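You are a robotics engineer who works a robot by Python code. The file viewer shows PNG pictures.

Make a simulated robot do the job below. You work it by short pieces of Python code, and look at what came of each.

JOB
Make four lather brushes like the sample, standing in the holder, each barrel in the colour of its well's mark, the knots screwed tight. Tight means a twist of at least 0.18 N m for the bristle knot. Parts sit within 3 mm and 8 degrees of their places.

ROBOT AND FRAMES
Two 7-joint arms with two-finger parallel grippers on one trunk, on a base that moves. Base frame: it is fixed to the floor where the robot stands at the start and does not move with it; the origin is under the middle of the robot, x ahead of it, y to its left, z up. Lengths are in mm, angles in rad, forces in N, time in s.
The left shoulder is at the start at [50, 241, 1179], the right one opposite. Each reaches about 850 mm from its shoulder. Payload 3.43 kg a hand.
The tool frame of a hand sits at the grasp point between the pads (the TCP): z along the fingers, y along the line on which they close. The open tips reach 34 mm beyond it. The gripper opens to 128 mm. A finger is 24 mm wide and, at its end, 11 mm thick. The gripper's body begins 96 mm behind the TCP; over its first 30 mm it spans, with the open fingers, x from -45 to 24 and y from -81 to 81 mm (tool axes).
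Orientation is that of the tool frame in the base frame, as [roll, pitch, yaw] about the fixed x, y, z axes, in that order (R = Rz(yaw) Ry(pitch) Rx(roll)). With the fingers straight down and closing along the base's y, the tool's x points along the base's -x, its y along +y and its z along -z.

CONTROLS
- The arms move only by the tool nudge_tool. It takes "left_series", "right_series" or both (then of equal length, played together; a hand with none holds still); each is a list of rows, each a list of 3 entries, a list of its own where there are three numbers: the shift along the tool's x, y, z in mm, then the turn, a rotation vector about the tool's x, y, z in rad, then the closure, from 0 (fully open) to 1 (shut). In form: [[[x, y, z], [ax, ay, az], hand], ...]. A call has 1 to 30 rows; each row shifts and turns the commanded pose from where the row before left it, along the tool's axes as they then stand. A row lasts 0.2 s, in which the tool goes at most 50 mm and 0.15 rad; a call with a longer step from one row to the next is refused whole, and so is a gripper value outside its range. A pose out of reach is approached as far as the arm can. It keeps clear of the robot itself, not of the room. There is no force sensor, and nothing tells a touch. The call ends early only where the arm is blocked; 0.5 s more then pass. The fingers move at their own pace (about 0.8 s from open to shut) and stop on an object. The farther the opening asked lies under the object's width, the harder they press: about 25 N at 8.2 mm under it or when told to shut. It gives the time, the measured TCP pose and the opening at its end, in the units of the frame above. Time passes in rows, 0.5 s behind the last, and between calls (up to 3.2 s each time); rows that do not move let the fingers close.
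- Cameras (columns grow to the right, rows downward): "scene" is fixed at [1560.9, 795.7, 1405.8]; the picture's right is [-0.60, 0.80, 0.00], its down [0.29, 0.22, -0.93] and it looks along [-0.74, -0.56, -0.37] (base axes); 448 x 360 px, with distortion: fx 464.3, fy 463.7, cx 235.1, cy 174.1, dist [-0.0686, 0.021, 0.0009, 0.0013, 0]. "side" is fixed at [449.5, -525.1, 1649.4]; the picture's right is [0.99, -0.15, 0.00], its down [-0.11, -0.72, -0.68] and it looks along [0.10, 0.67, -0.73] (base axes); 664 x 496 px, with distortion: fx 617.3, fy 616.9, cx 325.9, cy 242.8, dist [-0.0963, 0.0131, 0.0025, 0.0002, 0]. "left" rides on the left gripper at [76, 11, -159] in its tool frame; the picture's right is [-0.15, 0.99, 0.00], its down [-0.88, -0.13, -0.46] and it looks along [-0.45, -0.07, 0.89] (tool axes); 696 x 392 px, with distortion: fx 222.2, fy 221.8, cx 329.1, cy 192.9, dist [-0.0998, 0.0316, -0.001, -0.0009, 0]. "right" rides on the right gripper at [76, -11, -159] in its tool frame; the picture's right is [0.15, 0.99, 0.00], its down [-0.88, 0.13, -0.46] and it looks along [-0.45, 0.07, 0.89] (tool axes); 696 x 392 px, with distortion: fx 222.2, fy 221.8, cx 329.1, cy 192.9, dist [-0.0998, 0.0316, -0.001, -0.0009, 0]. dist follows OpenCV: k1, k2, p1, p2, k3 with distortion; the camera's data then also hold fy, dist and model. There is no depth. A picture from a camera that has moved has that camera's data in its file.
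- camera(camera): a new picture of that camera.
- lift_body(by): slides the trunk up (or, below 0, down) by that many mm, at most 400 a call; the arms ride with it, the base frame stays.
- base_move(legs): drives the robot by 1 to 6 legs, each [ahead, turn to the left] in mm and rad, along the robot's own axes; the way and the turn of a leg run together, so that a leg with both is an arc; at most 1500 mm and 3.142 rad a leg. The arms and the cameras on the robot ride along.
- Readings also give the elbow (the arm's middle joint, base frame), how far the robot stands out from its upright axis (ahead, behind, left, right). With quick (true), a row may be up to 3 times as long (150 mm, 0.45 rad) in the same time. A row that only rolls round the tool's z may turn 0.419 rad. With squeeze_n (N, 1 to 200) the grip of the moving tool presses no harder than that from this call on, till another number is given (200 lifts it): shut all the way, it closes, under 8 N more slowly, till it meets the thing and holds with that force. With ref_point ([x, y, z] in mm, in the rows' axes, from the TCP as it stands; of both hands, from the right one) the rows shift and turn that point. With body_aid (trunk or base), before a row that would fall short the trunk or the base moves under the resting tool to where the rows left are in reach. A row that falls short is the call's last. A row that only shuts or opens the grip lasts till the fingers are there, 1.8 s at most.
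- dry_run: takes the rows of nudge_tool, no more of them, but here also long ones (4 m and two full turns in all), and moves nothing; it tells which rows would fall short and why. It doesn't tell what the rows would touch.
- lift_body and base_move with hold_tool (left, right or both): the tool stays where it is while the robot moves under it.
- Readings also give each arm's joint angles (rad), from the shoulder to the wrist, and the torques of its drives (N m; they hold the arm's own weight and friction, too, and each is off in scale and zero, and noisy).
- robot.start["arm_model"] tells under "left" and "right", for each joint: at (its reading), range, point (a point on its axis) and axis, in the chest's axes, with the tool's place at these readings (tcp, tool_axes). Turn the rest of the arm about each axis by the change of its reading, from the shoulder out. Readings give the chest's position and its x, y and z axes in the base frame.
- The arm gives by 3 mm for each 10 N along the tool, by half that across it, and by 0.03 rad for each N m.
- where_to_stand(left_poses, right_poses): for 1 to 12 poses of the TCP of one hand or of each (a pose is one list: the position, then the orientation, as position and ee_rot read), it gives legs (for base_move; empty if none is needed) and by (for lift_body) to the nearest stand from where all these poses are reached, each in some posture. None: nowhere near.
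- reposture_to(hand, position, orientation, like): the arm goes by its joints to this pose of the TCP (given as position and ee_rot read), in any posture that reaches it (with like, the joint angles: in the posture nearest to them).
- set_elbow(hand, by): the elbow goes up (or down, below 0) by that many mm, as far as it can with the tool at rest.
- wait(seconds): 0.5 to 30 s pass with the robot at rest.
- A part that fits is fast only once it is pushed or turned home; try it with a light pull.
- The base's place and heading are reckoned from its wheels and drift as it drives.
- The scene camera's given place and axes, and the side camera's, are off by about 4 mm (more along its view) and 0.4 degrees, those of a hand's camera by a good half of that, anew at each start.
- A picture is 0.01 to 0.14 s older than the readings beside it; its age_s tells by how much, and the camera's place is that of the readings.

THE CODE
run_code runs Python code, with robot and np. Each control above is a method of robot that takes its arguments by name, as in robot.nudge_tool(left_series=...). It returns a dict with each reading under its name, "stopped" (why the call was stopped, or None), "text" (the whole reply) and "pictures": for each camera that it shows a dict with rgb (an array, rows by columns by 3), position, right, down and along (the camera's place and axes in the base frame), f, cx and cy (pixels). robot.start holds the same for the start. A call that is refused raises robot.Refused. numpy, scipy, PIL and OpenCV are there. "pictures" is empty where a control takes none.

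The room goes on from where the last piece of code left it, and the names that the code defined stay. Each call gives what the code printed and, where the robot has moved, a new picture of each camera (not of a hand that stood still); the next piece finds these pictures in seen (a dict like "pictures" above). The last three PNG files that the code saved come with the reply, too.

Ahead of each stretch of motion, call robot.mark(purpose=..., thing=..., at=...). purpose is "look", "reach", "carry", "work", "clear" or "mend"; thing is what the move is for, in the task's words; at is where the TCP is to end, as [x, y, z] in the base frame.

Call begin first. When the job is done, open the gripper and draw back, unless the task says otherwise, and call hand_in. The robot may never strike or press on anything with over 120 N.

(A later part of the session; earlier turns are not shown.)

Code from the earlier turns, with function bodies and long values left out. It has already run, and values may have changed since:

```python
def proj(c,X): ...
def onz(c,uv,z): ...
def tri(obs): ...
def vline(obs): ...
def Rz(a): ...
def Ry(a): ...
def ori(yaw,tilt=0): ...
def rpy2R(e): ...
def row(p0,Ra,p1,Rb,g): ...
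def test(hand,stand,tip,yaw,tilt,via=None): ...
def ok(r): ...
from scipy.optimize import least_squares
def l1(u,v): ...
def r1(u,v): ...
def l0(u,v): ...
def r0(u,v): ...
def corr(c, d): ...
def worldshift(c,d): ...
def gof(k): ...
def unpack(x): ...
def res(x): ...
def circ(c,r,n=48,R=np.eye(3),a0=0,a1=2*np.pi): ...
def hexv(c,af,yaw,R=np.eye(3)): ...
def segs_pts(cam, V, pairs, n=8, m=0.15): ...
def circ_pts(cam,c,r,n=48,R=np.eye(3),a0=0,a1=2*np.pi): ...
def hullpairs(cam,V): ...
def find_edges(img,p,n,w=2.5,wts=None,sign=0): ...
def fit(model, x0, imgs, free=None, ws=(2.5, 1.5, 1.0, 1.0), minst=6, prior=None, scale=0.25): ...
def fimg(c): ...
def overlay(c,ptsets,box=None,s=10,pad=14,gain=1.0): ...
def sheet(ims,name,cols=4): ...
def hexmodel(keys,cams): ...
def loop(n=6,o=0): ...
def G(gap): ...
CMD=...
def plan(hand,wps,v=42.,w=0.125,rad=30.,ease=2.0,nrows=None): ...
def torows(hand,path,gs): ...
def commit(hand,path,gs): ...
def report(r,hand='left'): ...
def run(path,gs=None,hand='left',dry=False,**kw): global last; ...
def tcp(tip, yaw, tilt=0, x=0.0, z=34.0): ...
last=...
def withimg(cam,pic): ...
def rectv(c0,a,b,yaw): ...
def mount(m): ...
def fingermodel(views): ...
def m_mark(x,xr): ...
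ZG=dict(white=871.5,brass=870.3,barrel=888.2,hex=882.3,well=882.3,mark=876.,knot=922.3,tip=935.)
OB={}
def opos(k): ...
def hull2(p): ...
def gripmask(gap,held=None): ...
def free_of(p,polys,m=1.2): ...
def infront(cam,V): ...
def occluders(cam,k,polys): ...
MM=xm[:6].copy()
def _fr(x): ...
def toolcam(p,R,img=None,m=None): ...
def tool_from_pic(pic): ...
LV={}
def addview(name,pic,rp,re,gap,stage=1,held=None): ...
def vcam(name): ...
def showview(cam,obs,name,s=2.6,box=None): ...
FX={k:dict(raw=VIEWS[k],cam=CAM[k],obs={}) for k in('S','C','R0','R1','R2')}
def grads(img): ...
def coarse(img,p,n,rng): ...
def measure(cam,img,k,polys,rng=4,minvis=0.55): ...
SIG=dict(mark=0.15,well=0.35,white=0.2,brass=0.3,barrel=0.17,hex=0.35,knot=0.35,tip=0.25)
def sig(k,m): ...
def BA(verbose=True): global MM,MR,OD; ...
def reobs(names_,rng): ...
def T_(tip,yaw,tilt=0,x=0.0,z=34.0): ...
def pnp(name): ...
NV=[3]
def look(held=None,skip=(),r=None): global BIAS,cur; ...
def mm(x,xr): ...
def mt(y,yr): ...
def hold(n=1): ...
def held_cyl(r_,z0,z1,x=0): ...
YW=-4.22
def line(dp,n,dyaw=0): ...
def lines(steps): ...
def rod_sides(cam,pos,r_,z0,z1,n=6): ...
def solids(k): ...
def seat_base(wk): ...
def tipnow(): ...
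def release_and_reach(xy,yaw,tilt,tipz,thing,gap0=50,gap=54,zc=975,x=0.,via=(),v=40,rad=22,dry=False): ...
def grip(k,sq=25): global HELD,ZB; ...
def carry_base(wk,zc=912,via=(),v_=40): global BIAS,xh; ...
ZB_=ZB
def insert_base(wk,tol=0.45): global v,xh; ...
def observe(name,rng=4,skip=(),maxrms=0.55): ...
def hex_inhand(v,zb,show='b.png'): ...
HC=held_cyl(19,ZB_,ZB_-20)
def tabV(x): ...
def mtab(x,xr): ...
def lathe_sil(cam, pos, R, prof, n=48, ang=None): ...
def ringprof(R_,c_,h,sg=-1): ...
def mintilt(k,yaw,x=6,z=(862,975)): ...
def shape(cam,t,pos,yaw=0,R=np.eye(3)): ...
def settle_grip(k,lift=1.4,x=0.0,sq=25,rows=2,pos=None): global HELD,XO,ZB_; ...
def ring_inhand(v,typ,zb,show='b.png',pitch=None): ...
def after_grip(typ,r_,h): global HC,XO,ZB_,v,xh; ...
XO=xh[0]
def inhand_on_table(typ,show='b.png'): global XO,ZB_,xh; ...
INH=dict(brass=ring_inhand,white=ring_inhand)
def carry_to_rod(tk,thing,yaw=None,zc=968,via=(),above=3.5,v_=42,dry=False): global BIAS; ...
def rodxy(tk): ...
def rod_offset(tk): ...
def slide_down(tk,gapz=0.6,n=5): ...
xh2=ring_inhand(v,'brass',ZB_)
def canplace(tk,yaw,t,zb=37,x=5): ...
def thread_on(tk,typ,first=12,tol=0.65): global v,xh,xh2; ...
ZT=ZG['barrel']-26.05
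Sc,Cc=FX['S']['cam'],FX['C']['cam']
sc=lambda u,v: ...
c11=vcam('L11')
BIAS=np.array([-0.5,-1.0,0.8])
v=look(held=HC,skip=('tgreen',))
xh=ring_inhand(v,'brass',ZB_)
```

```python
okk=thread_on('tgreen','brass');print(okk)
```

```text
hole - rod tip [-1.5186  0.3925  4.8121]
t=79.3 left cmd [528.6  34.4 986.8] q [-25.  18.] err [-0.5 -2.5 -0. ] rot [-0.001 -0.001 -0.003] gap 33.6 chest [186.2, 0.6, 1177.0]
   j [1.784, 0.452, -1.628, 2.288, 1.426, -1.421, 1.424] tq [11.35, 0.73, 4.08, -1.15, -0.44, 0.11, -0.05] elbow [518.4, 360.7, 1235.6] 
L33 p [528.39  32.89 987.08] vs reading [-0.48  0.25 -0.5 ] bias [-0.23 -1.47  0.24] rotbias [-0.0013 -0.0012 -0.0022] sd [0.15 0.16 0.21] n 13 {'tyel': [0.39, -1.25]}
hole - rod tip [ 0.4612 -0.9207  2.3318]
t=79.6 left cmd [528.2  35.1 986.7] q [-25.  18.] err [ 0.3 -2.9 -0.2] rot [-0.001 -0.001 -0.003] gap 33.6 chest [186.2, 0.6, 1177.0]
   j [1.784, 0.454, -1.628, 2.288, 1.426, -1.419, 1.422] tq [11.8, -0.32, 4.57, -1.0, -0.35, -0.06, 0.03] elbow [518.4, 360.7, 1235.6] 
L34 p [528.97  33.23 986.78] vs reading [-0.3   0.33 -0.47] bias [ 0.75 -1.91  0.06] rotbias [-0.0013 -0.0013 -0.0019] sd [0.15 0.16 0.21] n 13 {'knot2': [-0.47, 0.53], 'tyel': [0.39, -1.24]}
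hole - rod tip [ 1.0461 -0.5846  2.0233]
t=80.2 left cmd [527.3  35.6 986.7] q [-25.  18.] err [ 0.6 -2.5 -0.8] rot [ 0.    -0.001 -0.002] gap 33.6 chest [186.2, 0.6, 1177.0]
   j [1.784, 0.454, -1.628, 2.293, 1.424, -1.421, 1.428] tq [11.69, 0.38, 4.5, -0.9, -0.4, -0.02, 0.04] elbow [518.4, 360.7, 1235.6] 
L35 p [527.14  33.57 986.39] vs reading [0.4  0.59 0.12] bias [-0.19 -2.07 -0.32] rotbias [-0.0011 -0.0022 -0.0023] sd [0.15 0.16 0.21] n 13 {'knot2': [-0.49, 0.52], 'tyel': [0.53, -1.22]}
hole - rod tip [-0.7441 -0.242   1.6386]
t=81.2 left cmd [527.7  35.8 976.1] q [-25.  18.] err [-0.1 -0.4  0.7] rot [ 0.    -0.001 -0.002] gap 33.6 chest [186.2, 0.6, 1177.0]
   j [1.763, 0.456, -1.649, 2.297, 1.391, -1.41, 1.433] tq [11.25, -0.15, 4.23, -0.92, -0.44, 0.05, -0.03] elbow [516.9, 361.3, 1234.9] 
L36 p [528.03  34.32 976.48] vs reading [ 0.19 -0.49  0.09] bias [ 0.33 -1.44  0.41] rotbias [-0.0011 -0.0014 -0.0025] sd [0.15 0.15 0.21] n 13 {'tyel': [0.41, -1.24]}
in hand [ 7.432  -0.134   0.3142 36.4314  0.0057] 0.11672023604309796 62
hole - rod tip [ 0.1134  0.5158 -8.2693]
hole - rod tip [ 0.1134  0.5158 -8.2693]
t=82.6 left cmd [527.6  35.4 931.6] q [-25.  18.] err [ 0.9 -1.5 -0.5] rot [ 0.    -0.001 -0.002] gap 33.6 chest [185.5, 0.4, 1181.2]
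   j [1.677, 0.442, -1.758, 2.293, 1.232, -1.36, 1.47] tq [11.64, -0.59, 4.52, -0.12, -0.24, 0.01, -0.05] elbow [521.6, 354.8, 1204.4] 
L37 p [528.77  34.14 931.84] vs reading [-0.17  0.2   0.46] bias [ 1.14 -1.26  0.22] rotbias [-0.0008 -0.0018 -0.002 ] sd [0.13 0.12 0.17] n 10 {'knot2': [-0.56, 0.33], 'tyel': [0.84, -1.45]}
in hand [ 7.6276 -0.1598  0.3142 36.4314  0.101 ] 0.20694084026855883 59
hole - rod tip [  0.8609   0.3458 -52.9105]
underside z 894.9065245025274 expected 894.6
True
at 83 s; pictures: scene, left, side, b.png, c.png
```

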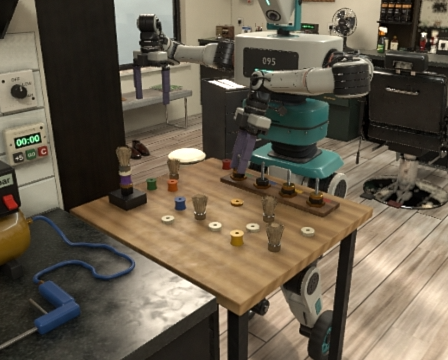

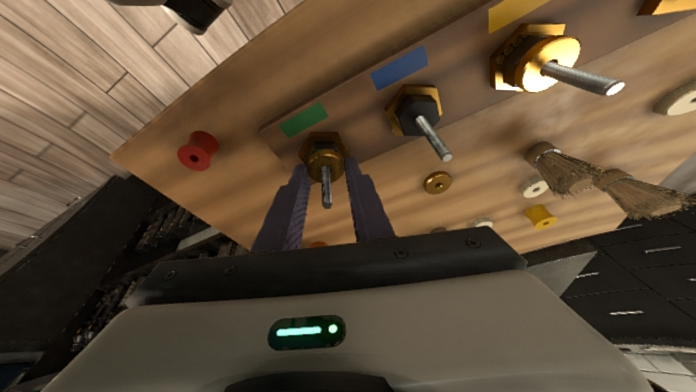

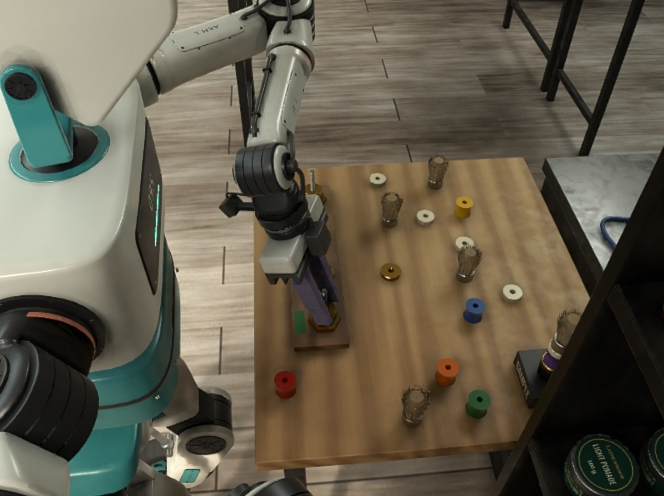

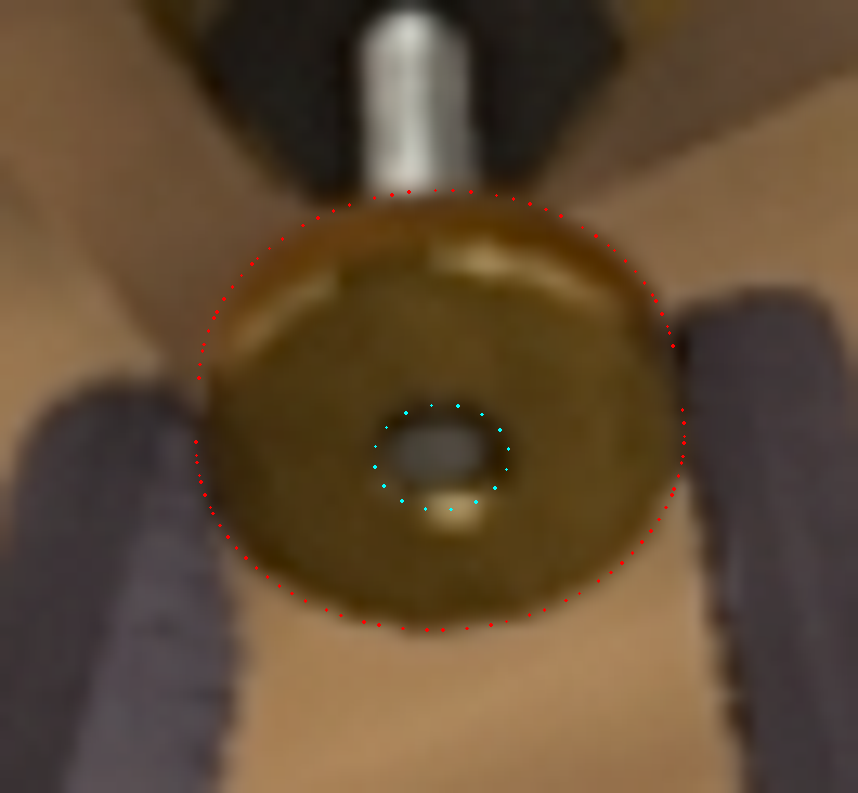

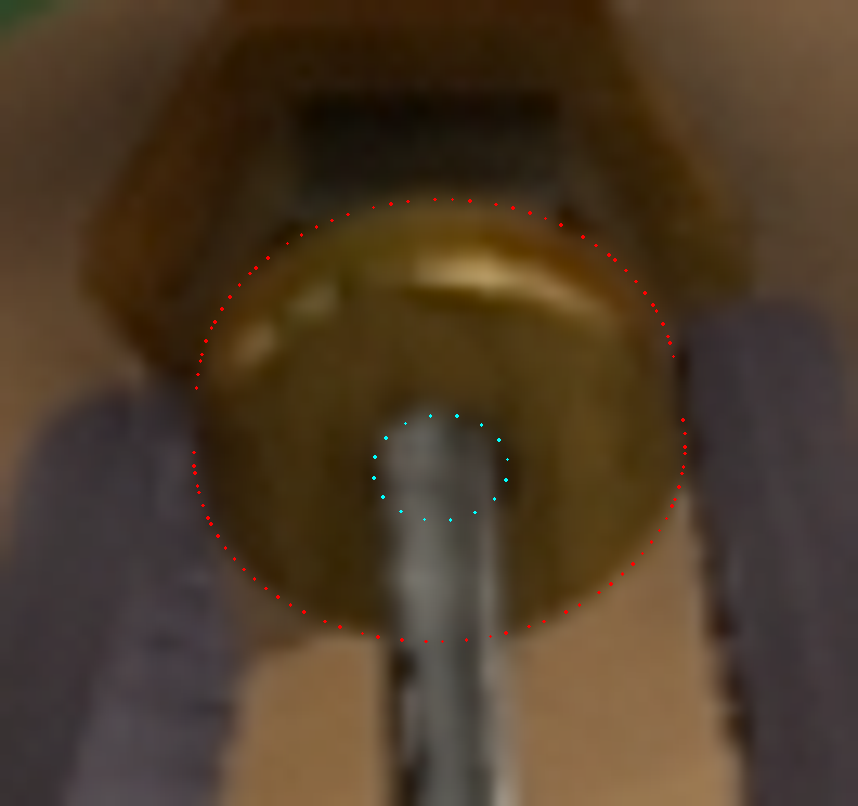

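```python
OB['tgreen']['top']=903.2
SIG['tip']=0.6
EPOCH={'tyel':23,'tred':29,'tgreen':37,'tblue':6}
def rodxy(tk):
    w=OB['w'+tk[1:]]['xy'];ob=[(vcam(n_),v['obs'][tk]['uv']) for n_,v in LV.items() if int(n_[1:])>EPOCH[tk] and tk in v['obs']]
    s=0.4*np.sqrt(max(1,len(ob)/3))
    f=lambda x:np.concatenate([(proj(c,[*x,ZG['tip']])[0]-uv)/s for c,uv in ob]+[(x-w)/0.45])
    return least_squares(f,w,loss='soft_l1').x
def thread_on(tk,typ,first=12,tol=0.7):
    global v,xh,xh2
    for it in range(3):
        e=rod_offset(tk)
        if np.hypot(*e[:2])<tol or (it>0 and np.hypot(*e[:2])<1.2): break
        run(lines([((-e[0]*0.75,-e[1]*0.75,min(0,2.2-e[2])),1)]))
        v=look(held=HC,skip=(tk,))
    else:
        e=rod_offset(tk)
        if np.hypot(*e[:2])>1.2: print('NOT ALIGNED');return False
    dz=-(e[2]+first-3)
    pa=lines([((0,0,dz),3)]);pa=[(p+np.array([-e[0],-e[1],0])*0.5,R,q) for p,R,q in pa]
    run(pa)
    v=look(held=HC,skip=(tk,));xh2=INH[typ](v,typ,ZB_,'b.png');e=rod_offset(tk)
    if abs(xh2[0]-xh[0])>0.7 or e[2]>-(first-3)+2.5: print('CHECK: shifted or held up');return False
    slide_down(tk,gapz=0.5,n=max(2,int(np.ceil((ZG['tip']+e[2]-OB[tk]['top'])/9))))
    v=look(held=HC,skip=(tk,));xh2=INH[typ](v,typ,ZB_,'c.png');e=rod_offset(tk);print('underside z',ZG['tip']+e[2],'expected',OB[tk]['top'])
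    EPOCH[tk]=NV[0]-1
    return True
def carry_to_rod(tk,thing,yaw=None,zc=968,via=(),above=5,v_=42,dry=False):
    global BIAS
    yaw=YW if yaw is None else yaw
    c=CMD['left'];q=c['q'];b0=c['p']+BIAS+c['R']@np.array([XO,0,ZB_]);w=rodxy(tk)
    w0=T_([b0[0],b0[1],zc],q[0],q[1],XO,ZB_);B0=BIAS
    BIAS=np.array([-0.1,-0.5,0.3])
    pa=plan('left',[w0]+[T_(a[0],a[1],q[1],XO,ZB_) for a in via]+[T_([*w,zc],yaw,q[1],XO,ZB_),T_([*w,ZG['tip']+above],yaw,q[1],XO,ZB_)],v=v_,rad=[28]+[40]*len(via)+[12])
    d=run(pa,dry=True);print(len(pa),d)
    if dry or not d.startswith('every'): BIAS=B0;return None
    robot.mark(purpose='carry',thing=thing,at=[float(w[0]),float(w[1]),float(OB[tk]['top']+ZB_)])
    return run(pa)
print({k:np.round(rodxy(k)-OB['w'+k[1:]]['xy'],2) for k in EPOCH})
BIAS=np.array([-0.3,-0.6,0.5])
r=release_and_reach(OB['brass3']['xy'],-10,0,ZT+12,'brass ring for the blue brush',gap0=56,gap=56,x=0,zc=968)
v=look()
print(v['R'].T@(opos('brass3')-v['p']))
showview(vcam(cur),v['obs'],'a.png')
```

```text
{'tyel': array([-0.26,  0.37]), 'tred': array([0., 0.]), 'tgreen': array([0., 0.]), 'tblue': array([0.11, 0.28])}
t=83.3 left cmd [527.6  35.4 931.6] q [-25.  18.] err [ 0.9 -1.5 -0.5] rot [ 0.    -0.001 -0.002] gap 55.5 chest [185.5, 0.3, 1181.1]
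   j [1.677, 0.442, -1.758, 2.293, 1.232, -1.36, 1.47] tq [11.72, 0.14, 4.31, 0.03, -0.29, -0.03, 0.0] elbow [521.6, 354.8, 1204.4] 
t=85.7 left cmd [657.  120.1 905.2] q [-10.   0.] err [-1.4 -1.9  0.7] rot [ 0.001 -0.001 -0.002] gap 55.5 chest [185.5, 0.4, 1178.9]
   j [1.607, 0.527, -1.737, 1.676, 1.585, -1.421, 0.97] tq [14.65, 0.25, 5.05, 0.12, -0.08, 0.05, 0.03] elbow [512.5, 380.0, 1186.0] 
L38 p [655.53 117.98 905.65] vs reading [ 0.03 -0.09 -0.61] bias [-1.44 -2.14  0.48] rotbias [ 0.0003 -0.0032 -0.0024] sd [0.16 0.19 0.2 ] n 8 {'knot1': [0.7, 0.55], 'knot2': [-0.72, 0.03], 'tgreen': [-1.88, -0.91]}
[-0.7377  1.6869 36.9326]
at 86 s; pictures: scene, left, side, a.png
```

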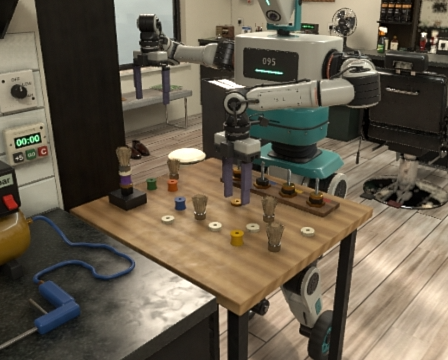

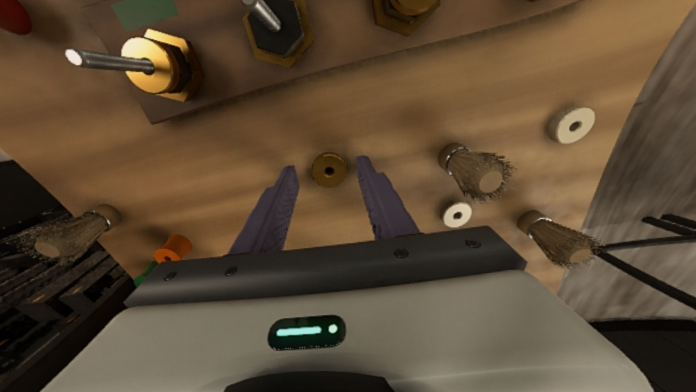

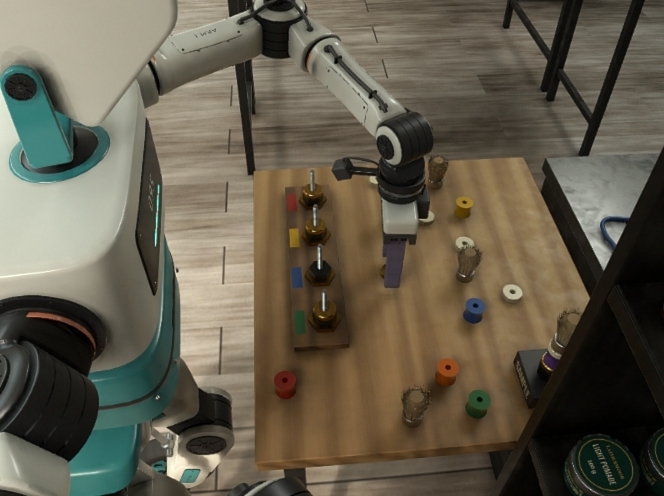

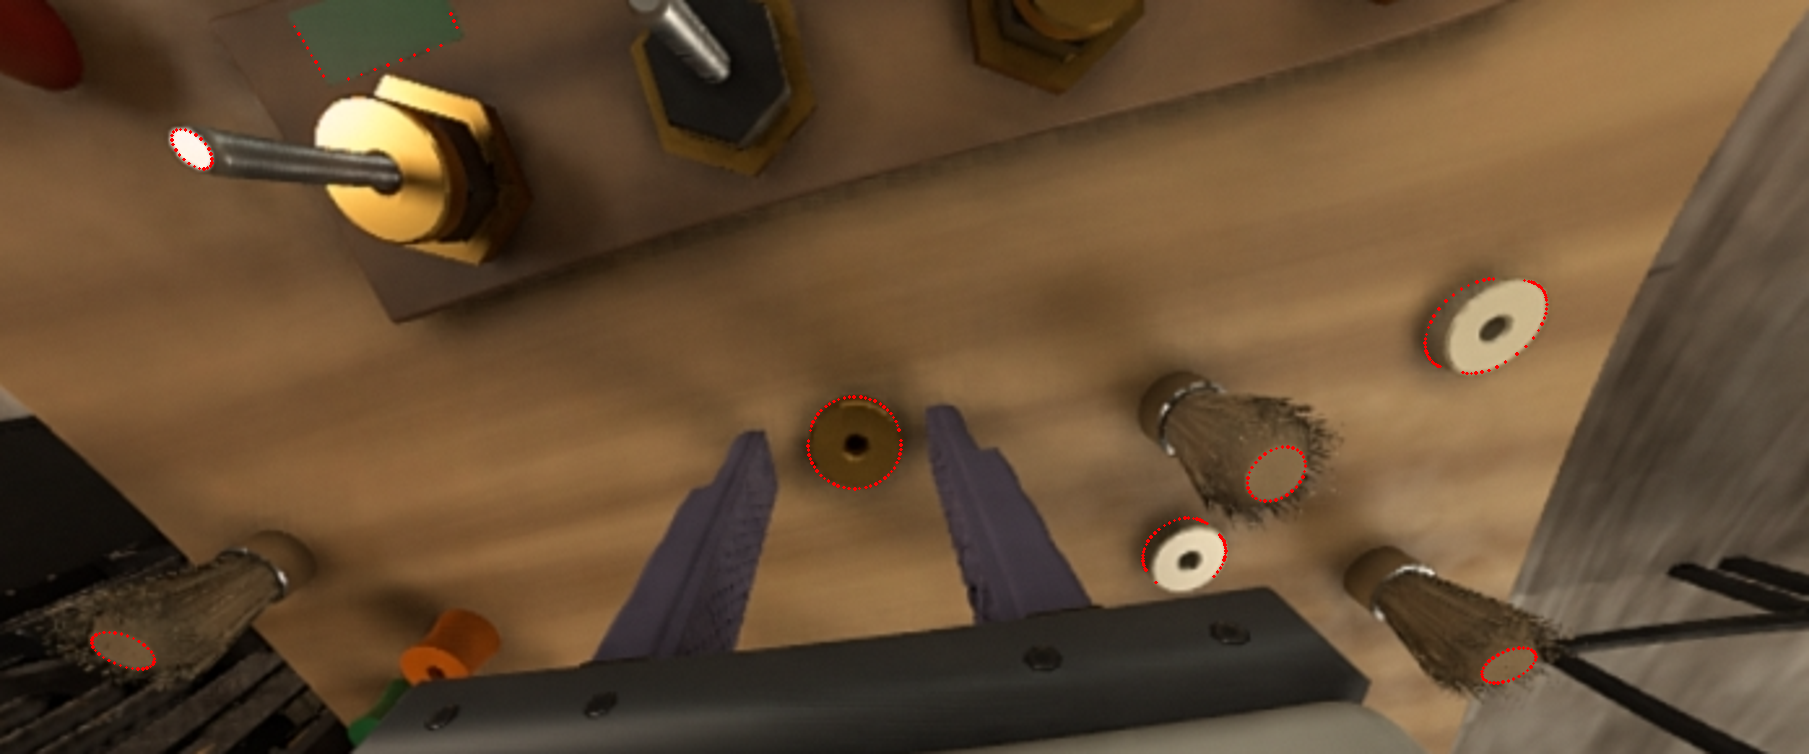

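```python
settle_grip('brass3',x=0,lift=1.7)
after_grip('brass',17,8.6);inhand_on_table('brass',None)
assert 32<last['left_finger_gap']<35
carry_to_rod('tblue','brass ring onto the blue brush',yaw=-10,zc=966)
v=look(held=HC,skip=('tblue',))
xh=ring_inhand(v,'brass',ZB_);e=rod_offset('tblue')
showview(vcam(cur),v['obs'],'a.png')
```

```text
settle [  1.0325   1.5317 -10.2834]
t=87.5 left cmd [658.  121.7 894.9] q [-10.   0.] err [-0.8 -1.6 -0.9] rot [-0.001 -0.003 -0.002] gap 33.3 chest [185.5, 0.4, 1178.9]
   j [1.587, 0.527, -1.744, 1.667, 1.566, -1.403, 0.965] tq [14.78, 0.08, 5.16, 0.11, 0.05, -0.01, -0.02] elbow [512.6, 379.3, 1181.6] 
expected underside in tool [ 0.0053 -0.0015 35.7   ]
L39 p [656.58 119.28 894.34] vs reading [-0.39 -0.1  -0.09] bias [-1.43 -2.37 -0.55] rotbias [-0.0014 -0.0032 -0.0024] sd [0.19 0.24 0.19] n 6 {'knot1': [0.7, 0.74], 'knot4': [1.69, -0.2], 'white2': [0.55, 0.3], 'tgreen': [-0.19, -0.77]}
ZB 34.67088840228245 lowest corner above table 0.6300169159477491
in hand [ 0.0563 -0.1207  0.     34.6709  0.1893] 0.1906581621534449 61
in hand [ 0.0553 -0.1205  0.     34.6707  0.1991] 0.16089533300726158 61
part in world [656.6123 119.1284 859.6699] [656.6748 119.5255] ZB 34.67071794680138
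8 every row is in reach
t=89.5 left cmd [538.8 122.4 987.2] q [-10.   0.] err [ 1.2  0.7 -0.3] rot [ 0.002  0.001 -0.001] gap 33.3 chest [186.4, 0.5, 1179.3]
   j [1.782, 0.67, -1.639, 2.131, 1.745, -1.539, 1.278] tq [11.96, -1.03, 4.83, -1.32, -0.04, 0.02, -0.06] elbow [485.1, 414.2, 1233.3] 
L40 p [540.96 123.01 987.3 ] vs reading [ 0.41 -0.26  0.51] bias [2.16 0.66 0.12] rotbias [ 0.0017  0.0013 -0.0008] sd [0.16 0.19 0.22] n 9 {'tgreen': [0.0, 0.79], 'tyel': [0.32, -0.84], 'tred': [0.59, -0.73]}
in hand [ 0.0675 -0.0992  0.     34.6707  0.0402] 0.2803953744632025 57
hole - rod tip [2.1869 1.1204 4.8158]
at 90 s; pictures: scene, left, side, b.png, a.png
```

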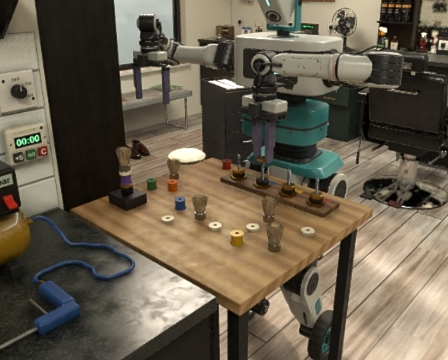

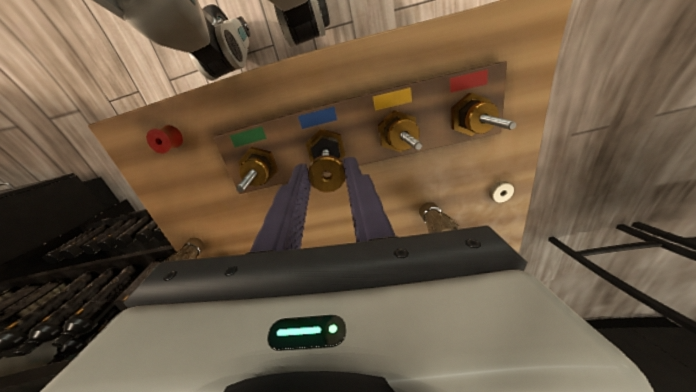

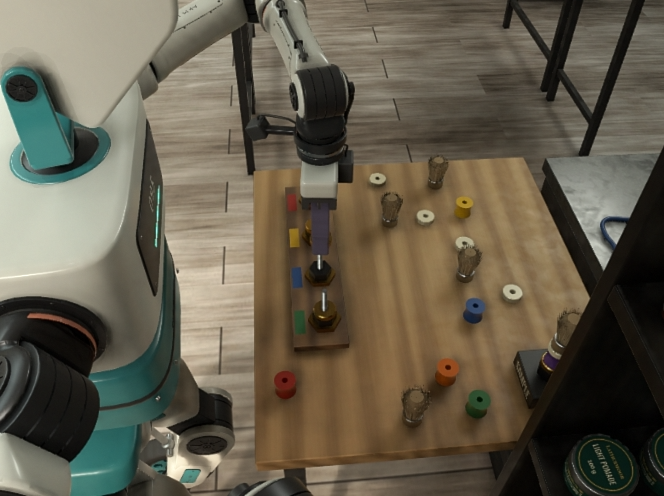

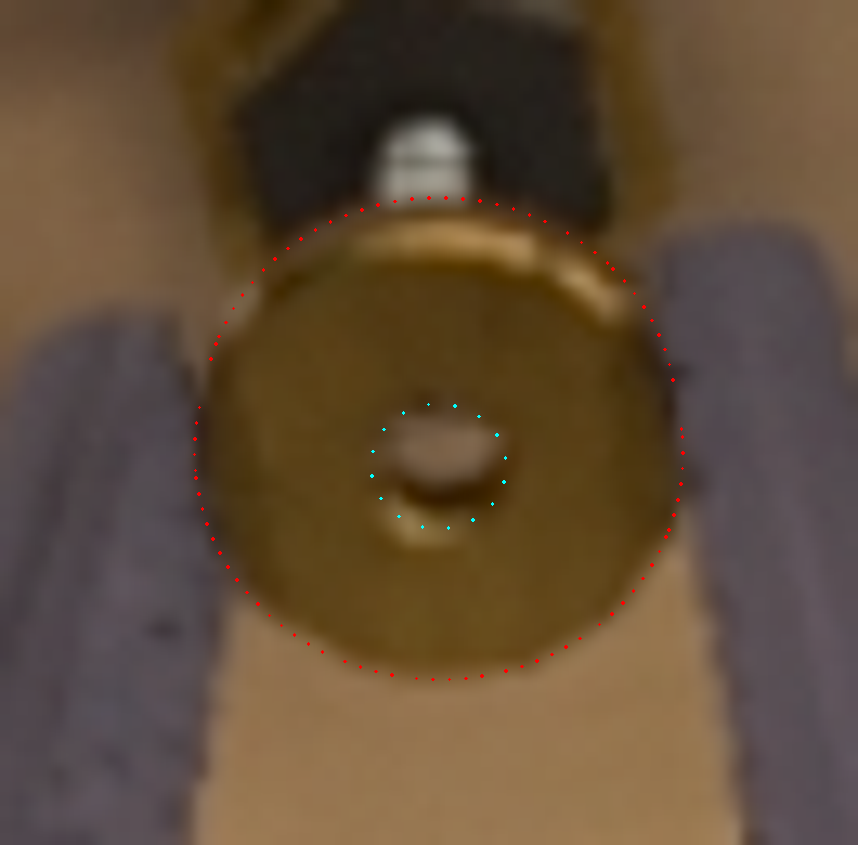

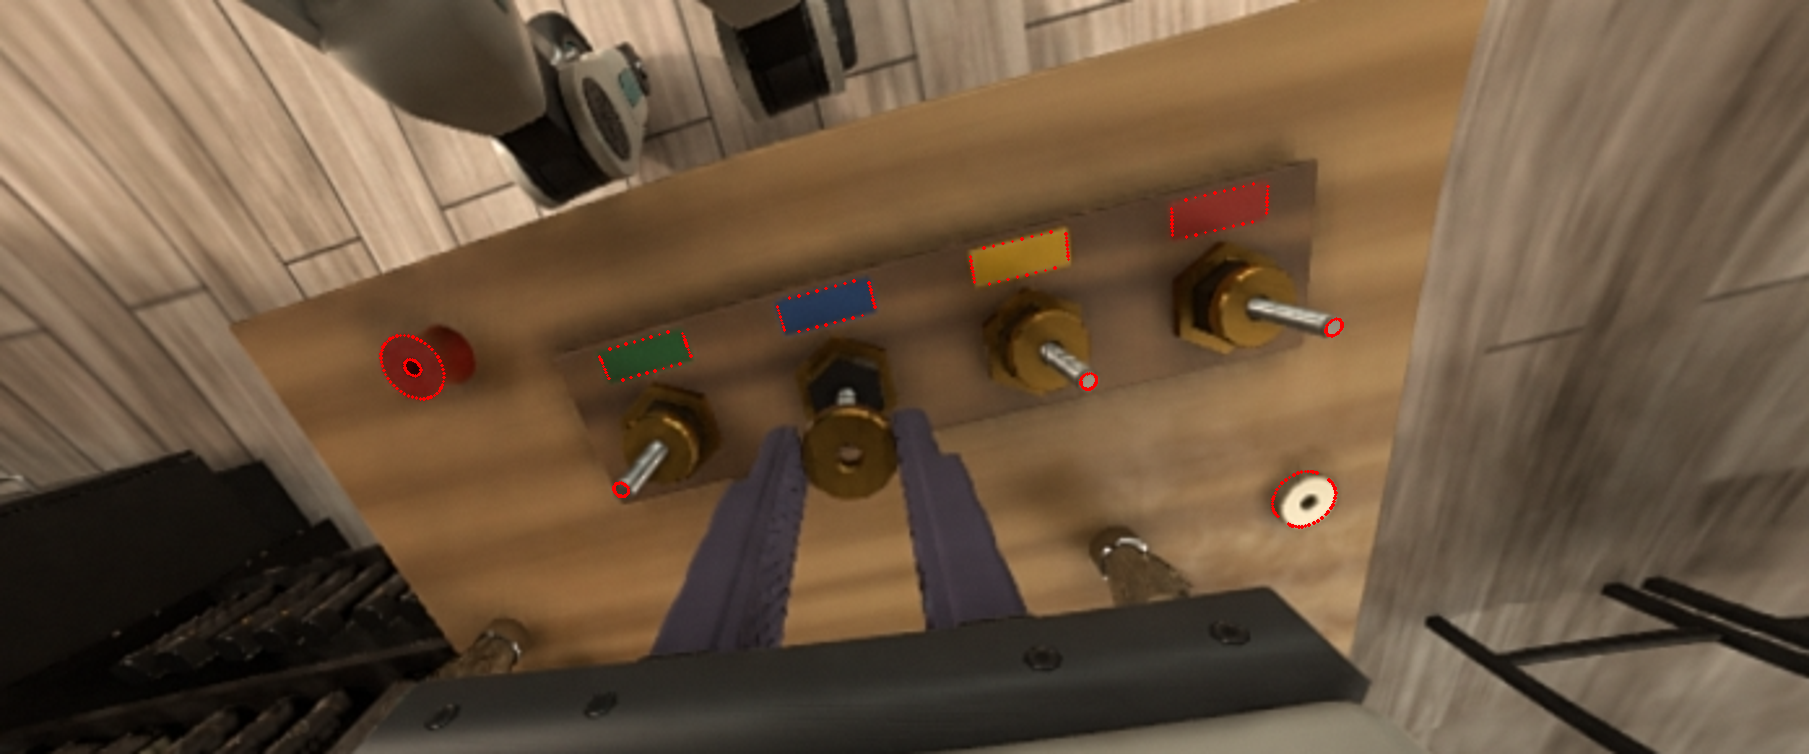

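```python
okk=thread_on('tblue','brass');print(okk)
```

```text
hole - rod tip [2.1869 1.1204 4.8158]
t=90.0 left cmd [537.2 121.5 984.6] q [-10.   0.] err [1.8 0.5 0.7] rot [ 0.001 -0.001 -0.001] gap 33.3 chest [186.3, 0.4, 1179.2]
   j [1.778, 0.667, -1.642, 2.136, 1.738, -1.534, 1.286] tq [11.9, -0.86, 4.55, -0.77, -0.03, 0.0, 0.01] elbow [487.9, 417.2, 1229.0] 
L41 p [539.55 121.62 985.28] vs reading [ 0.03  0.28 -0.49] bias [2.39 0.1  0.71] rotbias [ 0.0013 -0.0013 -0.0006] sd [0.16 0.19 0.22] n 9 {'tgreen': [-0.5, -0.64], 'tyel': [0.01, -0.77], 'tred': [0.53, -0.84]}
hole - rod tip [ 0.8678 -0.2878  2.7912]
t=90.9 left cmd [536.7 121.7 972.8] q [-10.   0.] err [ 0.8 -0.2  0.5] rot [ 0.002  0.001 -0.001] gap 33.3 chest [186.3, 0.5, 1179.3]
   j [1.756, 0.665, -1.658, 2.147, 1.709, -1.518, 1.299] tq [12.1, -0.72, 4.65, -0.37, -0.01, 0.05, 0.0] elbow [489.1, 416.8, 1221.4] 
L42 p [537.79 121.   973.4 ] vs reading [-0.02  0.1  -0.29] bias [ 1.07 -0.66  0.61] rotbias [ 0.0017  0.0002 -0.0003] sd [0.15 0.18 0.21] n 8 {'tyel': [0.17, -0.96], 'tred': [0.53, -0.89]}
in hand [-0.73    0.1016  0.     34.6707 -0.6673] 0.26354871402865926 62
hole - rod tip [-0.9437 -0.8942 -9.0922]
CHECK: shifted or held up
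False
at 91 s; pictures: scene, left, side, b.png
```

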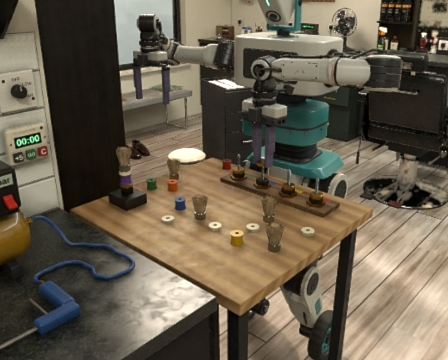

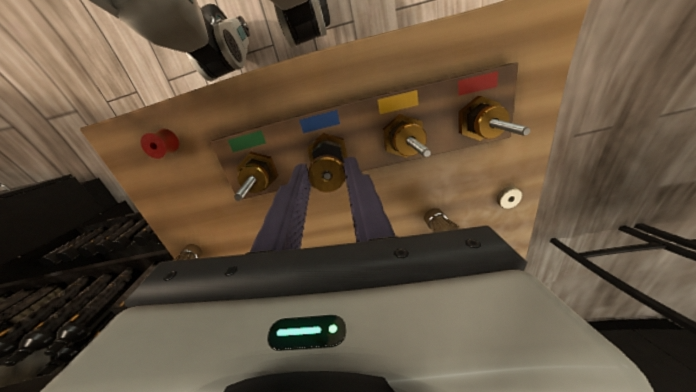

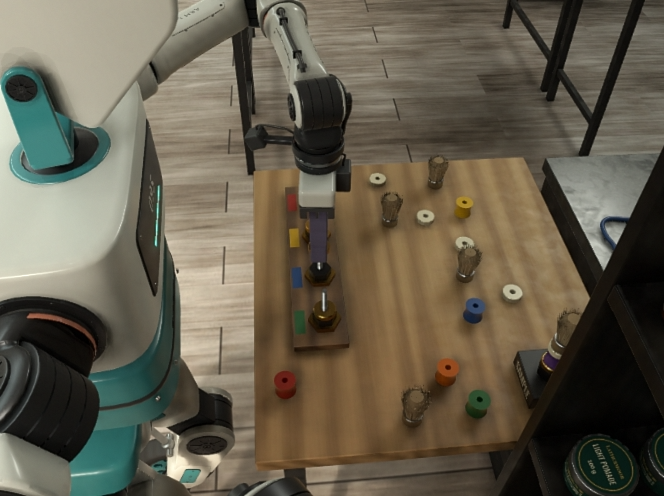

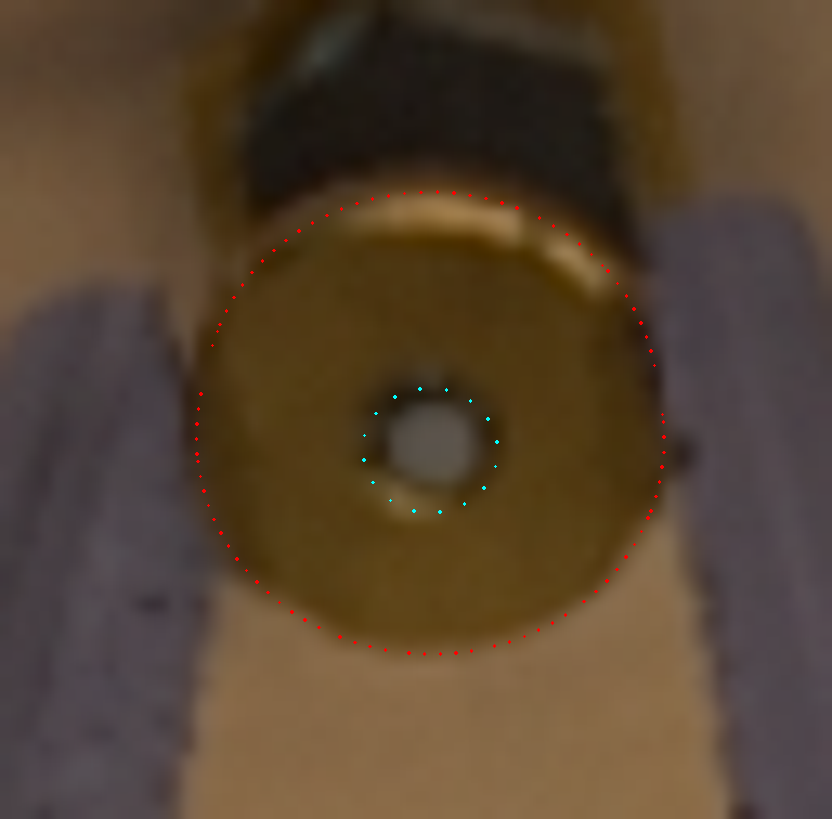

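```python
slide_down('tblue',gapz=0.5)
v=look(held=HC,skip=('tblue',));e=rod_offset('tblue');print('underside',ZG['tip']+e[2]);EPOCH['tblue']=NV[0]-1
assert ZG['tip']+e[2]<896.5
OB['tblue']['top']=903.2
BA(verbose=1);ZT=ZG['barrel']-26.05
BIAS=np.array([-0.8,-0.8,0.5])
r=release_and_reach(OB['blue']['xy'],-20,0,ZT+10,'blue barrel',gap0=56,gap=54,x=0,zc=968)
v=look()
print(v['R'].T@(opos('blue')-v['p']))
showview(vcam(cur),v['obs'],'a.png')
```

```text
hole - rod tip [-0.9437 -0.8942 -9.0922]
t=92.3 left cmd [537.4 122.3 929.2] q [-10.   0.] err [-0.3 -1.5  0.1] rot [ 0.005 -0.002  0.001] gap 33.3 chest [186.3, 0.7, 1179.3]
   j [1.67, 0.654, -1.719, 2.15, 1.588, -1.459, 1.314] tq [11.63, -1.46, 4.6, -0.06, 0.28, 0.56, -0.01] elbow [492.6, 415.9, 1202.3] 
L43 p [537.8  119.91 930.18] vs reading [-0.36 -1.08  0.12] bias [ 0.42 -2.38  1.03] rotbias [ 0.0045 -0.0021 -0.0004] sd [0.11 0.15 0.15] n 9 {'tgreen': [-0.51, -0.49], 'tyel': [0.56, -1.0], 'tred': [0.9, -0.81]}
hole - rod tip [ -0.8548  -1.8858 -52.3068]
underside 895.5102450876252
cost/n 0.26607888312382 mount [-0.1336  2.2289 -1.4636 -0.0007  0.0025 -0.0029] sd [0.2093 0.1342 0.4905 0.0004 0.0005 0.0006] od [-0.1378  0.5015 -0.0005]
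{'barrel': (885.7, 0.51), 'brass': (868.67, 0.52), 'hex': (880.27, 0.63), 'knot': (920.79, 0.54), 'mark': (873.92, 0.51), 'tip': (947.73, 0.5), 'well': (881.62, 0.54), 'white': (869.92, 0.51)}
L43 [-0.3594 -1.1281  0.1525 -0.0004 -0.0001 -0.0012] 9 {}
t=93.0 left cmd [537.4 122.3 929.2] q [-10.   0.] err [-1.1 -2.8  0.2] rot [ 0.005 -0.002 -0.   ] gap 56.6 chest [186.3, 0.4, 1179.2]
   j [1.669, 0.653, -1.721, 2.152, 1.585, -1.459, 1.319] tq [11.61, 0.12, 4.56, -0.17, 0.07, 0.01, -0.07] elbow [493.2, 413.0, 1200.0] 
t=96.1 left cmd [767.5  14.8 903.2] q [-20.   0.] err [-0.7 -0.5 -0.8] rot [-0.     0.001  0.005] gap 54.2 chest [186.2, 0.5, 1179.9]
   j [1.545, -0.019, -1.7, 0.782, 1.644, -1.463, 0.457] tq [17.04, -0.84, 3.38, -0.63, -0.02, -0.01, -0.03] elbow [543.3, 211.7, 1173.3] 
L44 p [767.25  14.46 903.52] vs reading [-0.69  0.46  0.11] bias [-0.26 -0.31  0.37] rotbias [-0.0007  0.0009  0.0057] sd [0.09 0.14 0.12] n 8 {}
[ 0.3346 -0.6315 17.8182]
at 96 s; pictures: scene, left, side, a.png
```

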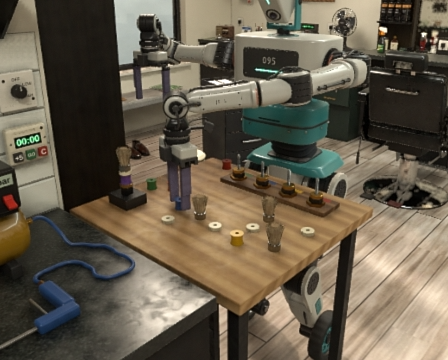

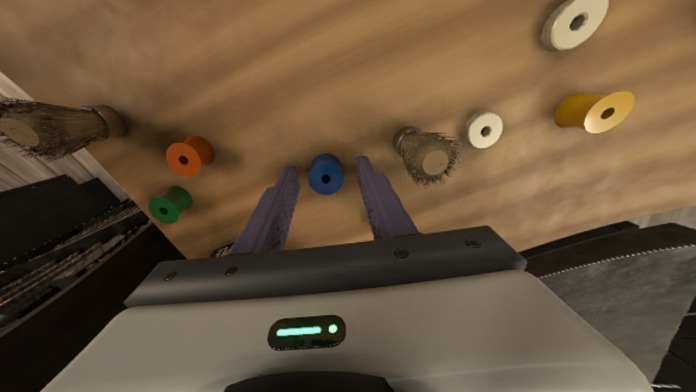

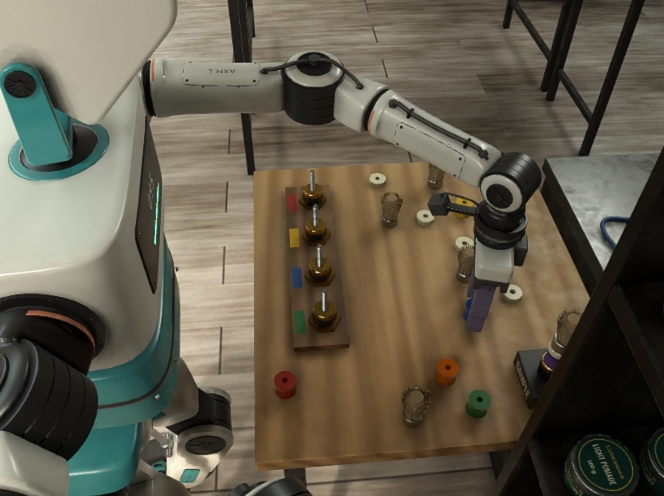

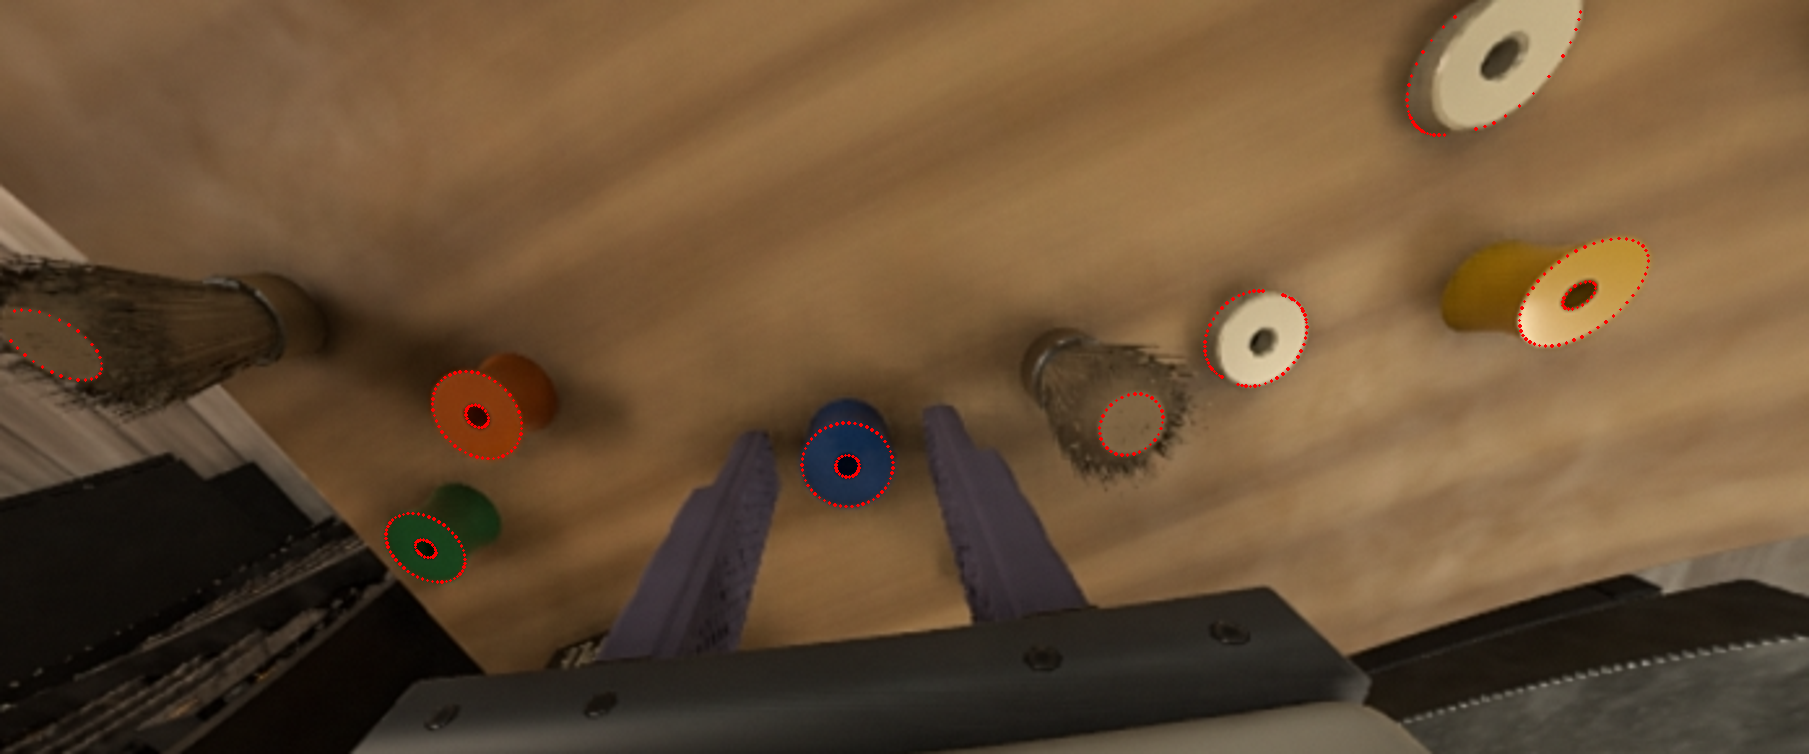

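```python
def barrel_inhand(v,typ,zb,show='b.png'):
    c=mount(MM);c['rgb']=v['rgb'];img=fimg(c);polys=gripmask(v['gap']);t=np.radians(CMD['left']['q'][1])
    def m(x,xr):
        R=Ry(x[2]);b=np.array([x[0],x[1],x[3]]);top=b-R[:,2]*26.05;out=[]
        p,n=circ_pts(c,top,15.2+x[4],60,R);out.append(('i',p,n,dict(mask=free_of(p,polys,1.0))))
        p,n=circ_pts(c,top,3.95,24,R);out.append(('i',p,n,{}))
        p,n=circ_pts(c,b,15.0+x[4],20,R,-0.9,0.9);out.append(('i',p,n,dict(mask=free_of(p,polys,1.0))))
        return out
    x,inf=fit(m,[XO,-0.15,t,zb,0],{'i':img},free=[0,1,2,4],ws=(2,1.2,1),minst=3,prior=lambda x:np.array([(x[1]+0.15)/0.3,x[4]/0.3,(x[2]-t)/0.01])*0.5)
    if show: overlay(c,[(p,'red') for k,p,n,o in inf['M']],s=13,pad=14,gain=1.3).save(show)
    print('in hand',x,inf['rms'],inf['n']);return x
INH['barrel']=barrel_inhand
settle_grip('blue',x=0,lift=1.9)
after_grip('barrel',15.3,26);inhand_on_table('barrel','c.png')
assert 27<last['left_finger_gap']<32
carry_to_rod('tblue','blue barrel onto the blue brush',yaw=-10,zc=968)
v=look(held=HC,skip=('tblue',))
xh=barrel_inhand(v,'barrel',ZB_);e=rod_offset('tblue');print({k:np.round(rodxy(k)-OB['w'+k[1:]]['xy'],2) for k in EPOCH})
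showview(vcam(cur),v['obs'],'a.png')
```

```text
settle [-0.5129 -0.4703 -7.9674]
t=97.6 left cmd [767.   14.3 895.2] q [-20.   0.] err [-1.7 -1.3  0.2] rot [ 0.002  0.003 -0.003] gap 30.4 chest [186.2, 0.5, 1179.9]
   j [1.529, -0.024, -1.702, 0.777, 1.634, -1.452, 0.454] tq [17.42, -0.55, 3.15, -0.39, 0.0, -0.06, -0.06] elbow [542.8, 210.6, 1167.9] 
expected underside in tool [-0.0012  0.0019 35.9   ]
L45 p [766.05  12.29 895.46] vs reading [ 0.35 -0.66 -0.11] bias [-0.94 -2.01  0.28] rotbias [ 0.001   0.0009 -0.0008] sd [0.1  0.18 0.12] n 6 {'knot3': [0.54, -0.05]}
ZB 35.81241821760193 lowest corner above table 1.826105355331947
in hand [ 0.4214 -0.0393  0.0134 35.8124  0.1805] 0.15222686346890163 85
in hand [ 0.4309 -0.0327  0.014  35.8129  0.1729] 0.15183281269983426 85
part in world [765.6038  12.4388 859.6525] [766.7075  13.9653] ZB 35.81291100133211
11 every row is in reach
t=100.2 left cmd [539.  122.  988.2] q [-10.   0.] err [-1.4 -0.6  0.8] rot [0.007 0.005 0.004] gap 30.4 chest [185.9, 0.5, 1179.6]
   j [1.777, 0.665, -1.63, 2.138, 1.749, -1.546, 1.297] tq [11.66, -0.98, 4.39, -0.75, -0.02, 0.03, 0.01] elbow [486.4, 417.8, 1232.0] 
L46 p [537.22 120.84 989.42] vs reading [ 0.28 -0.54 -0.04] bias [-1.82 -1.14  1.17] rotbias [0.0046 0.0049 0.0027] sd [0.16 0.2  0.23] n 9 {'tgreen': [-0.19, -1.5]}
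in hand [ 0.485  -0.111   0.0161 35.8129  0.181 ] 0.1342080514139199 84
hole - rod tip [-1.9723 -0.578   5.8759]
{'tyel': array([-0.17,  0.33]), 'tred': array([0.64, 0.15]), 'tgreen': array([-0.02,  0.22]), 'tblue': array([0., 0.])}
at 100 s; pictures: scene, left, side, c.png, b.png, a.png
```

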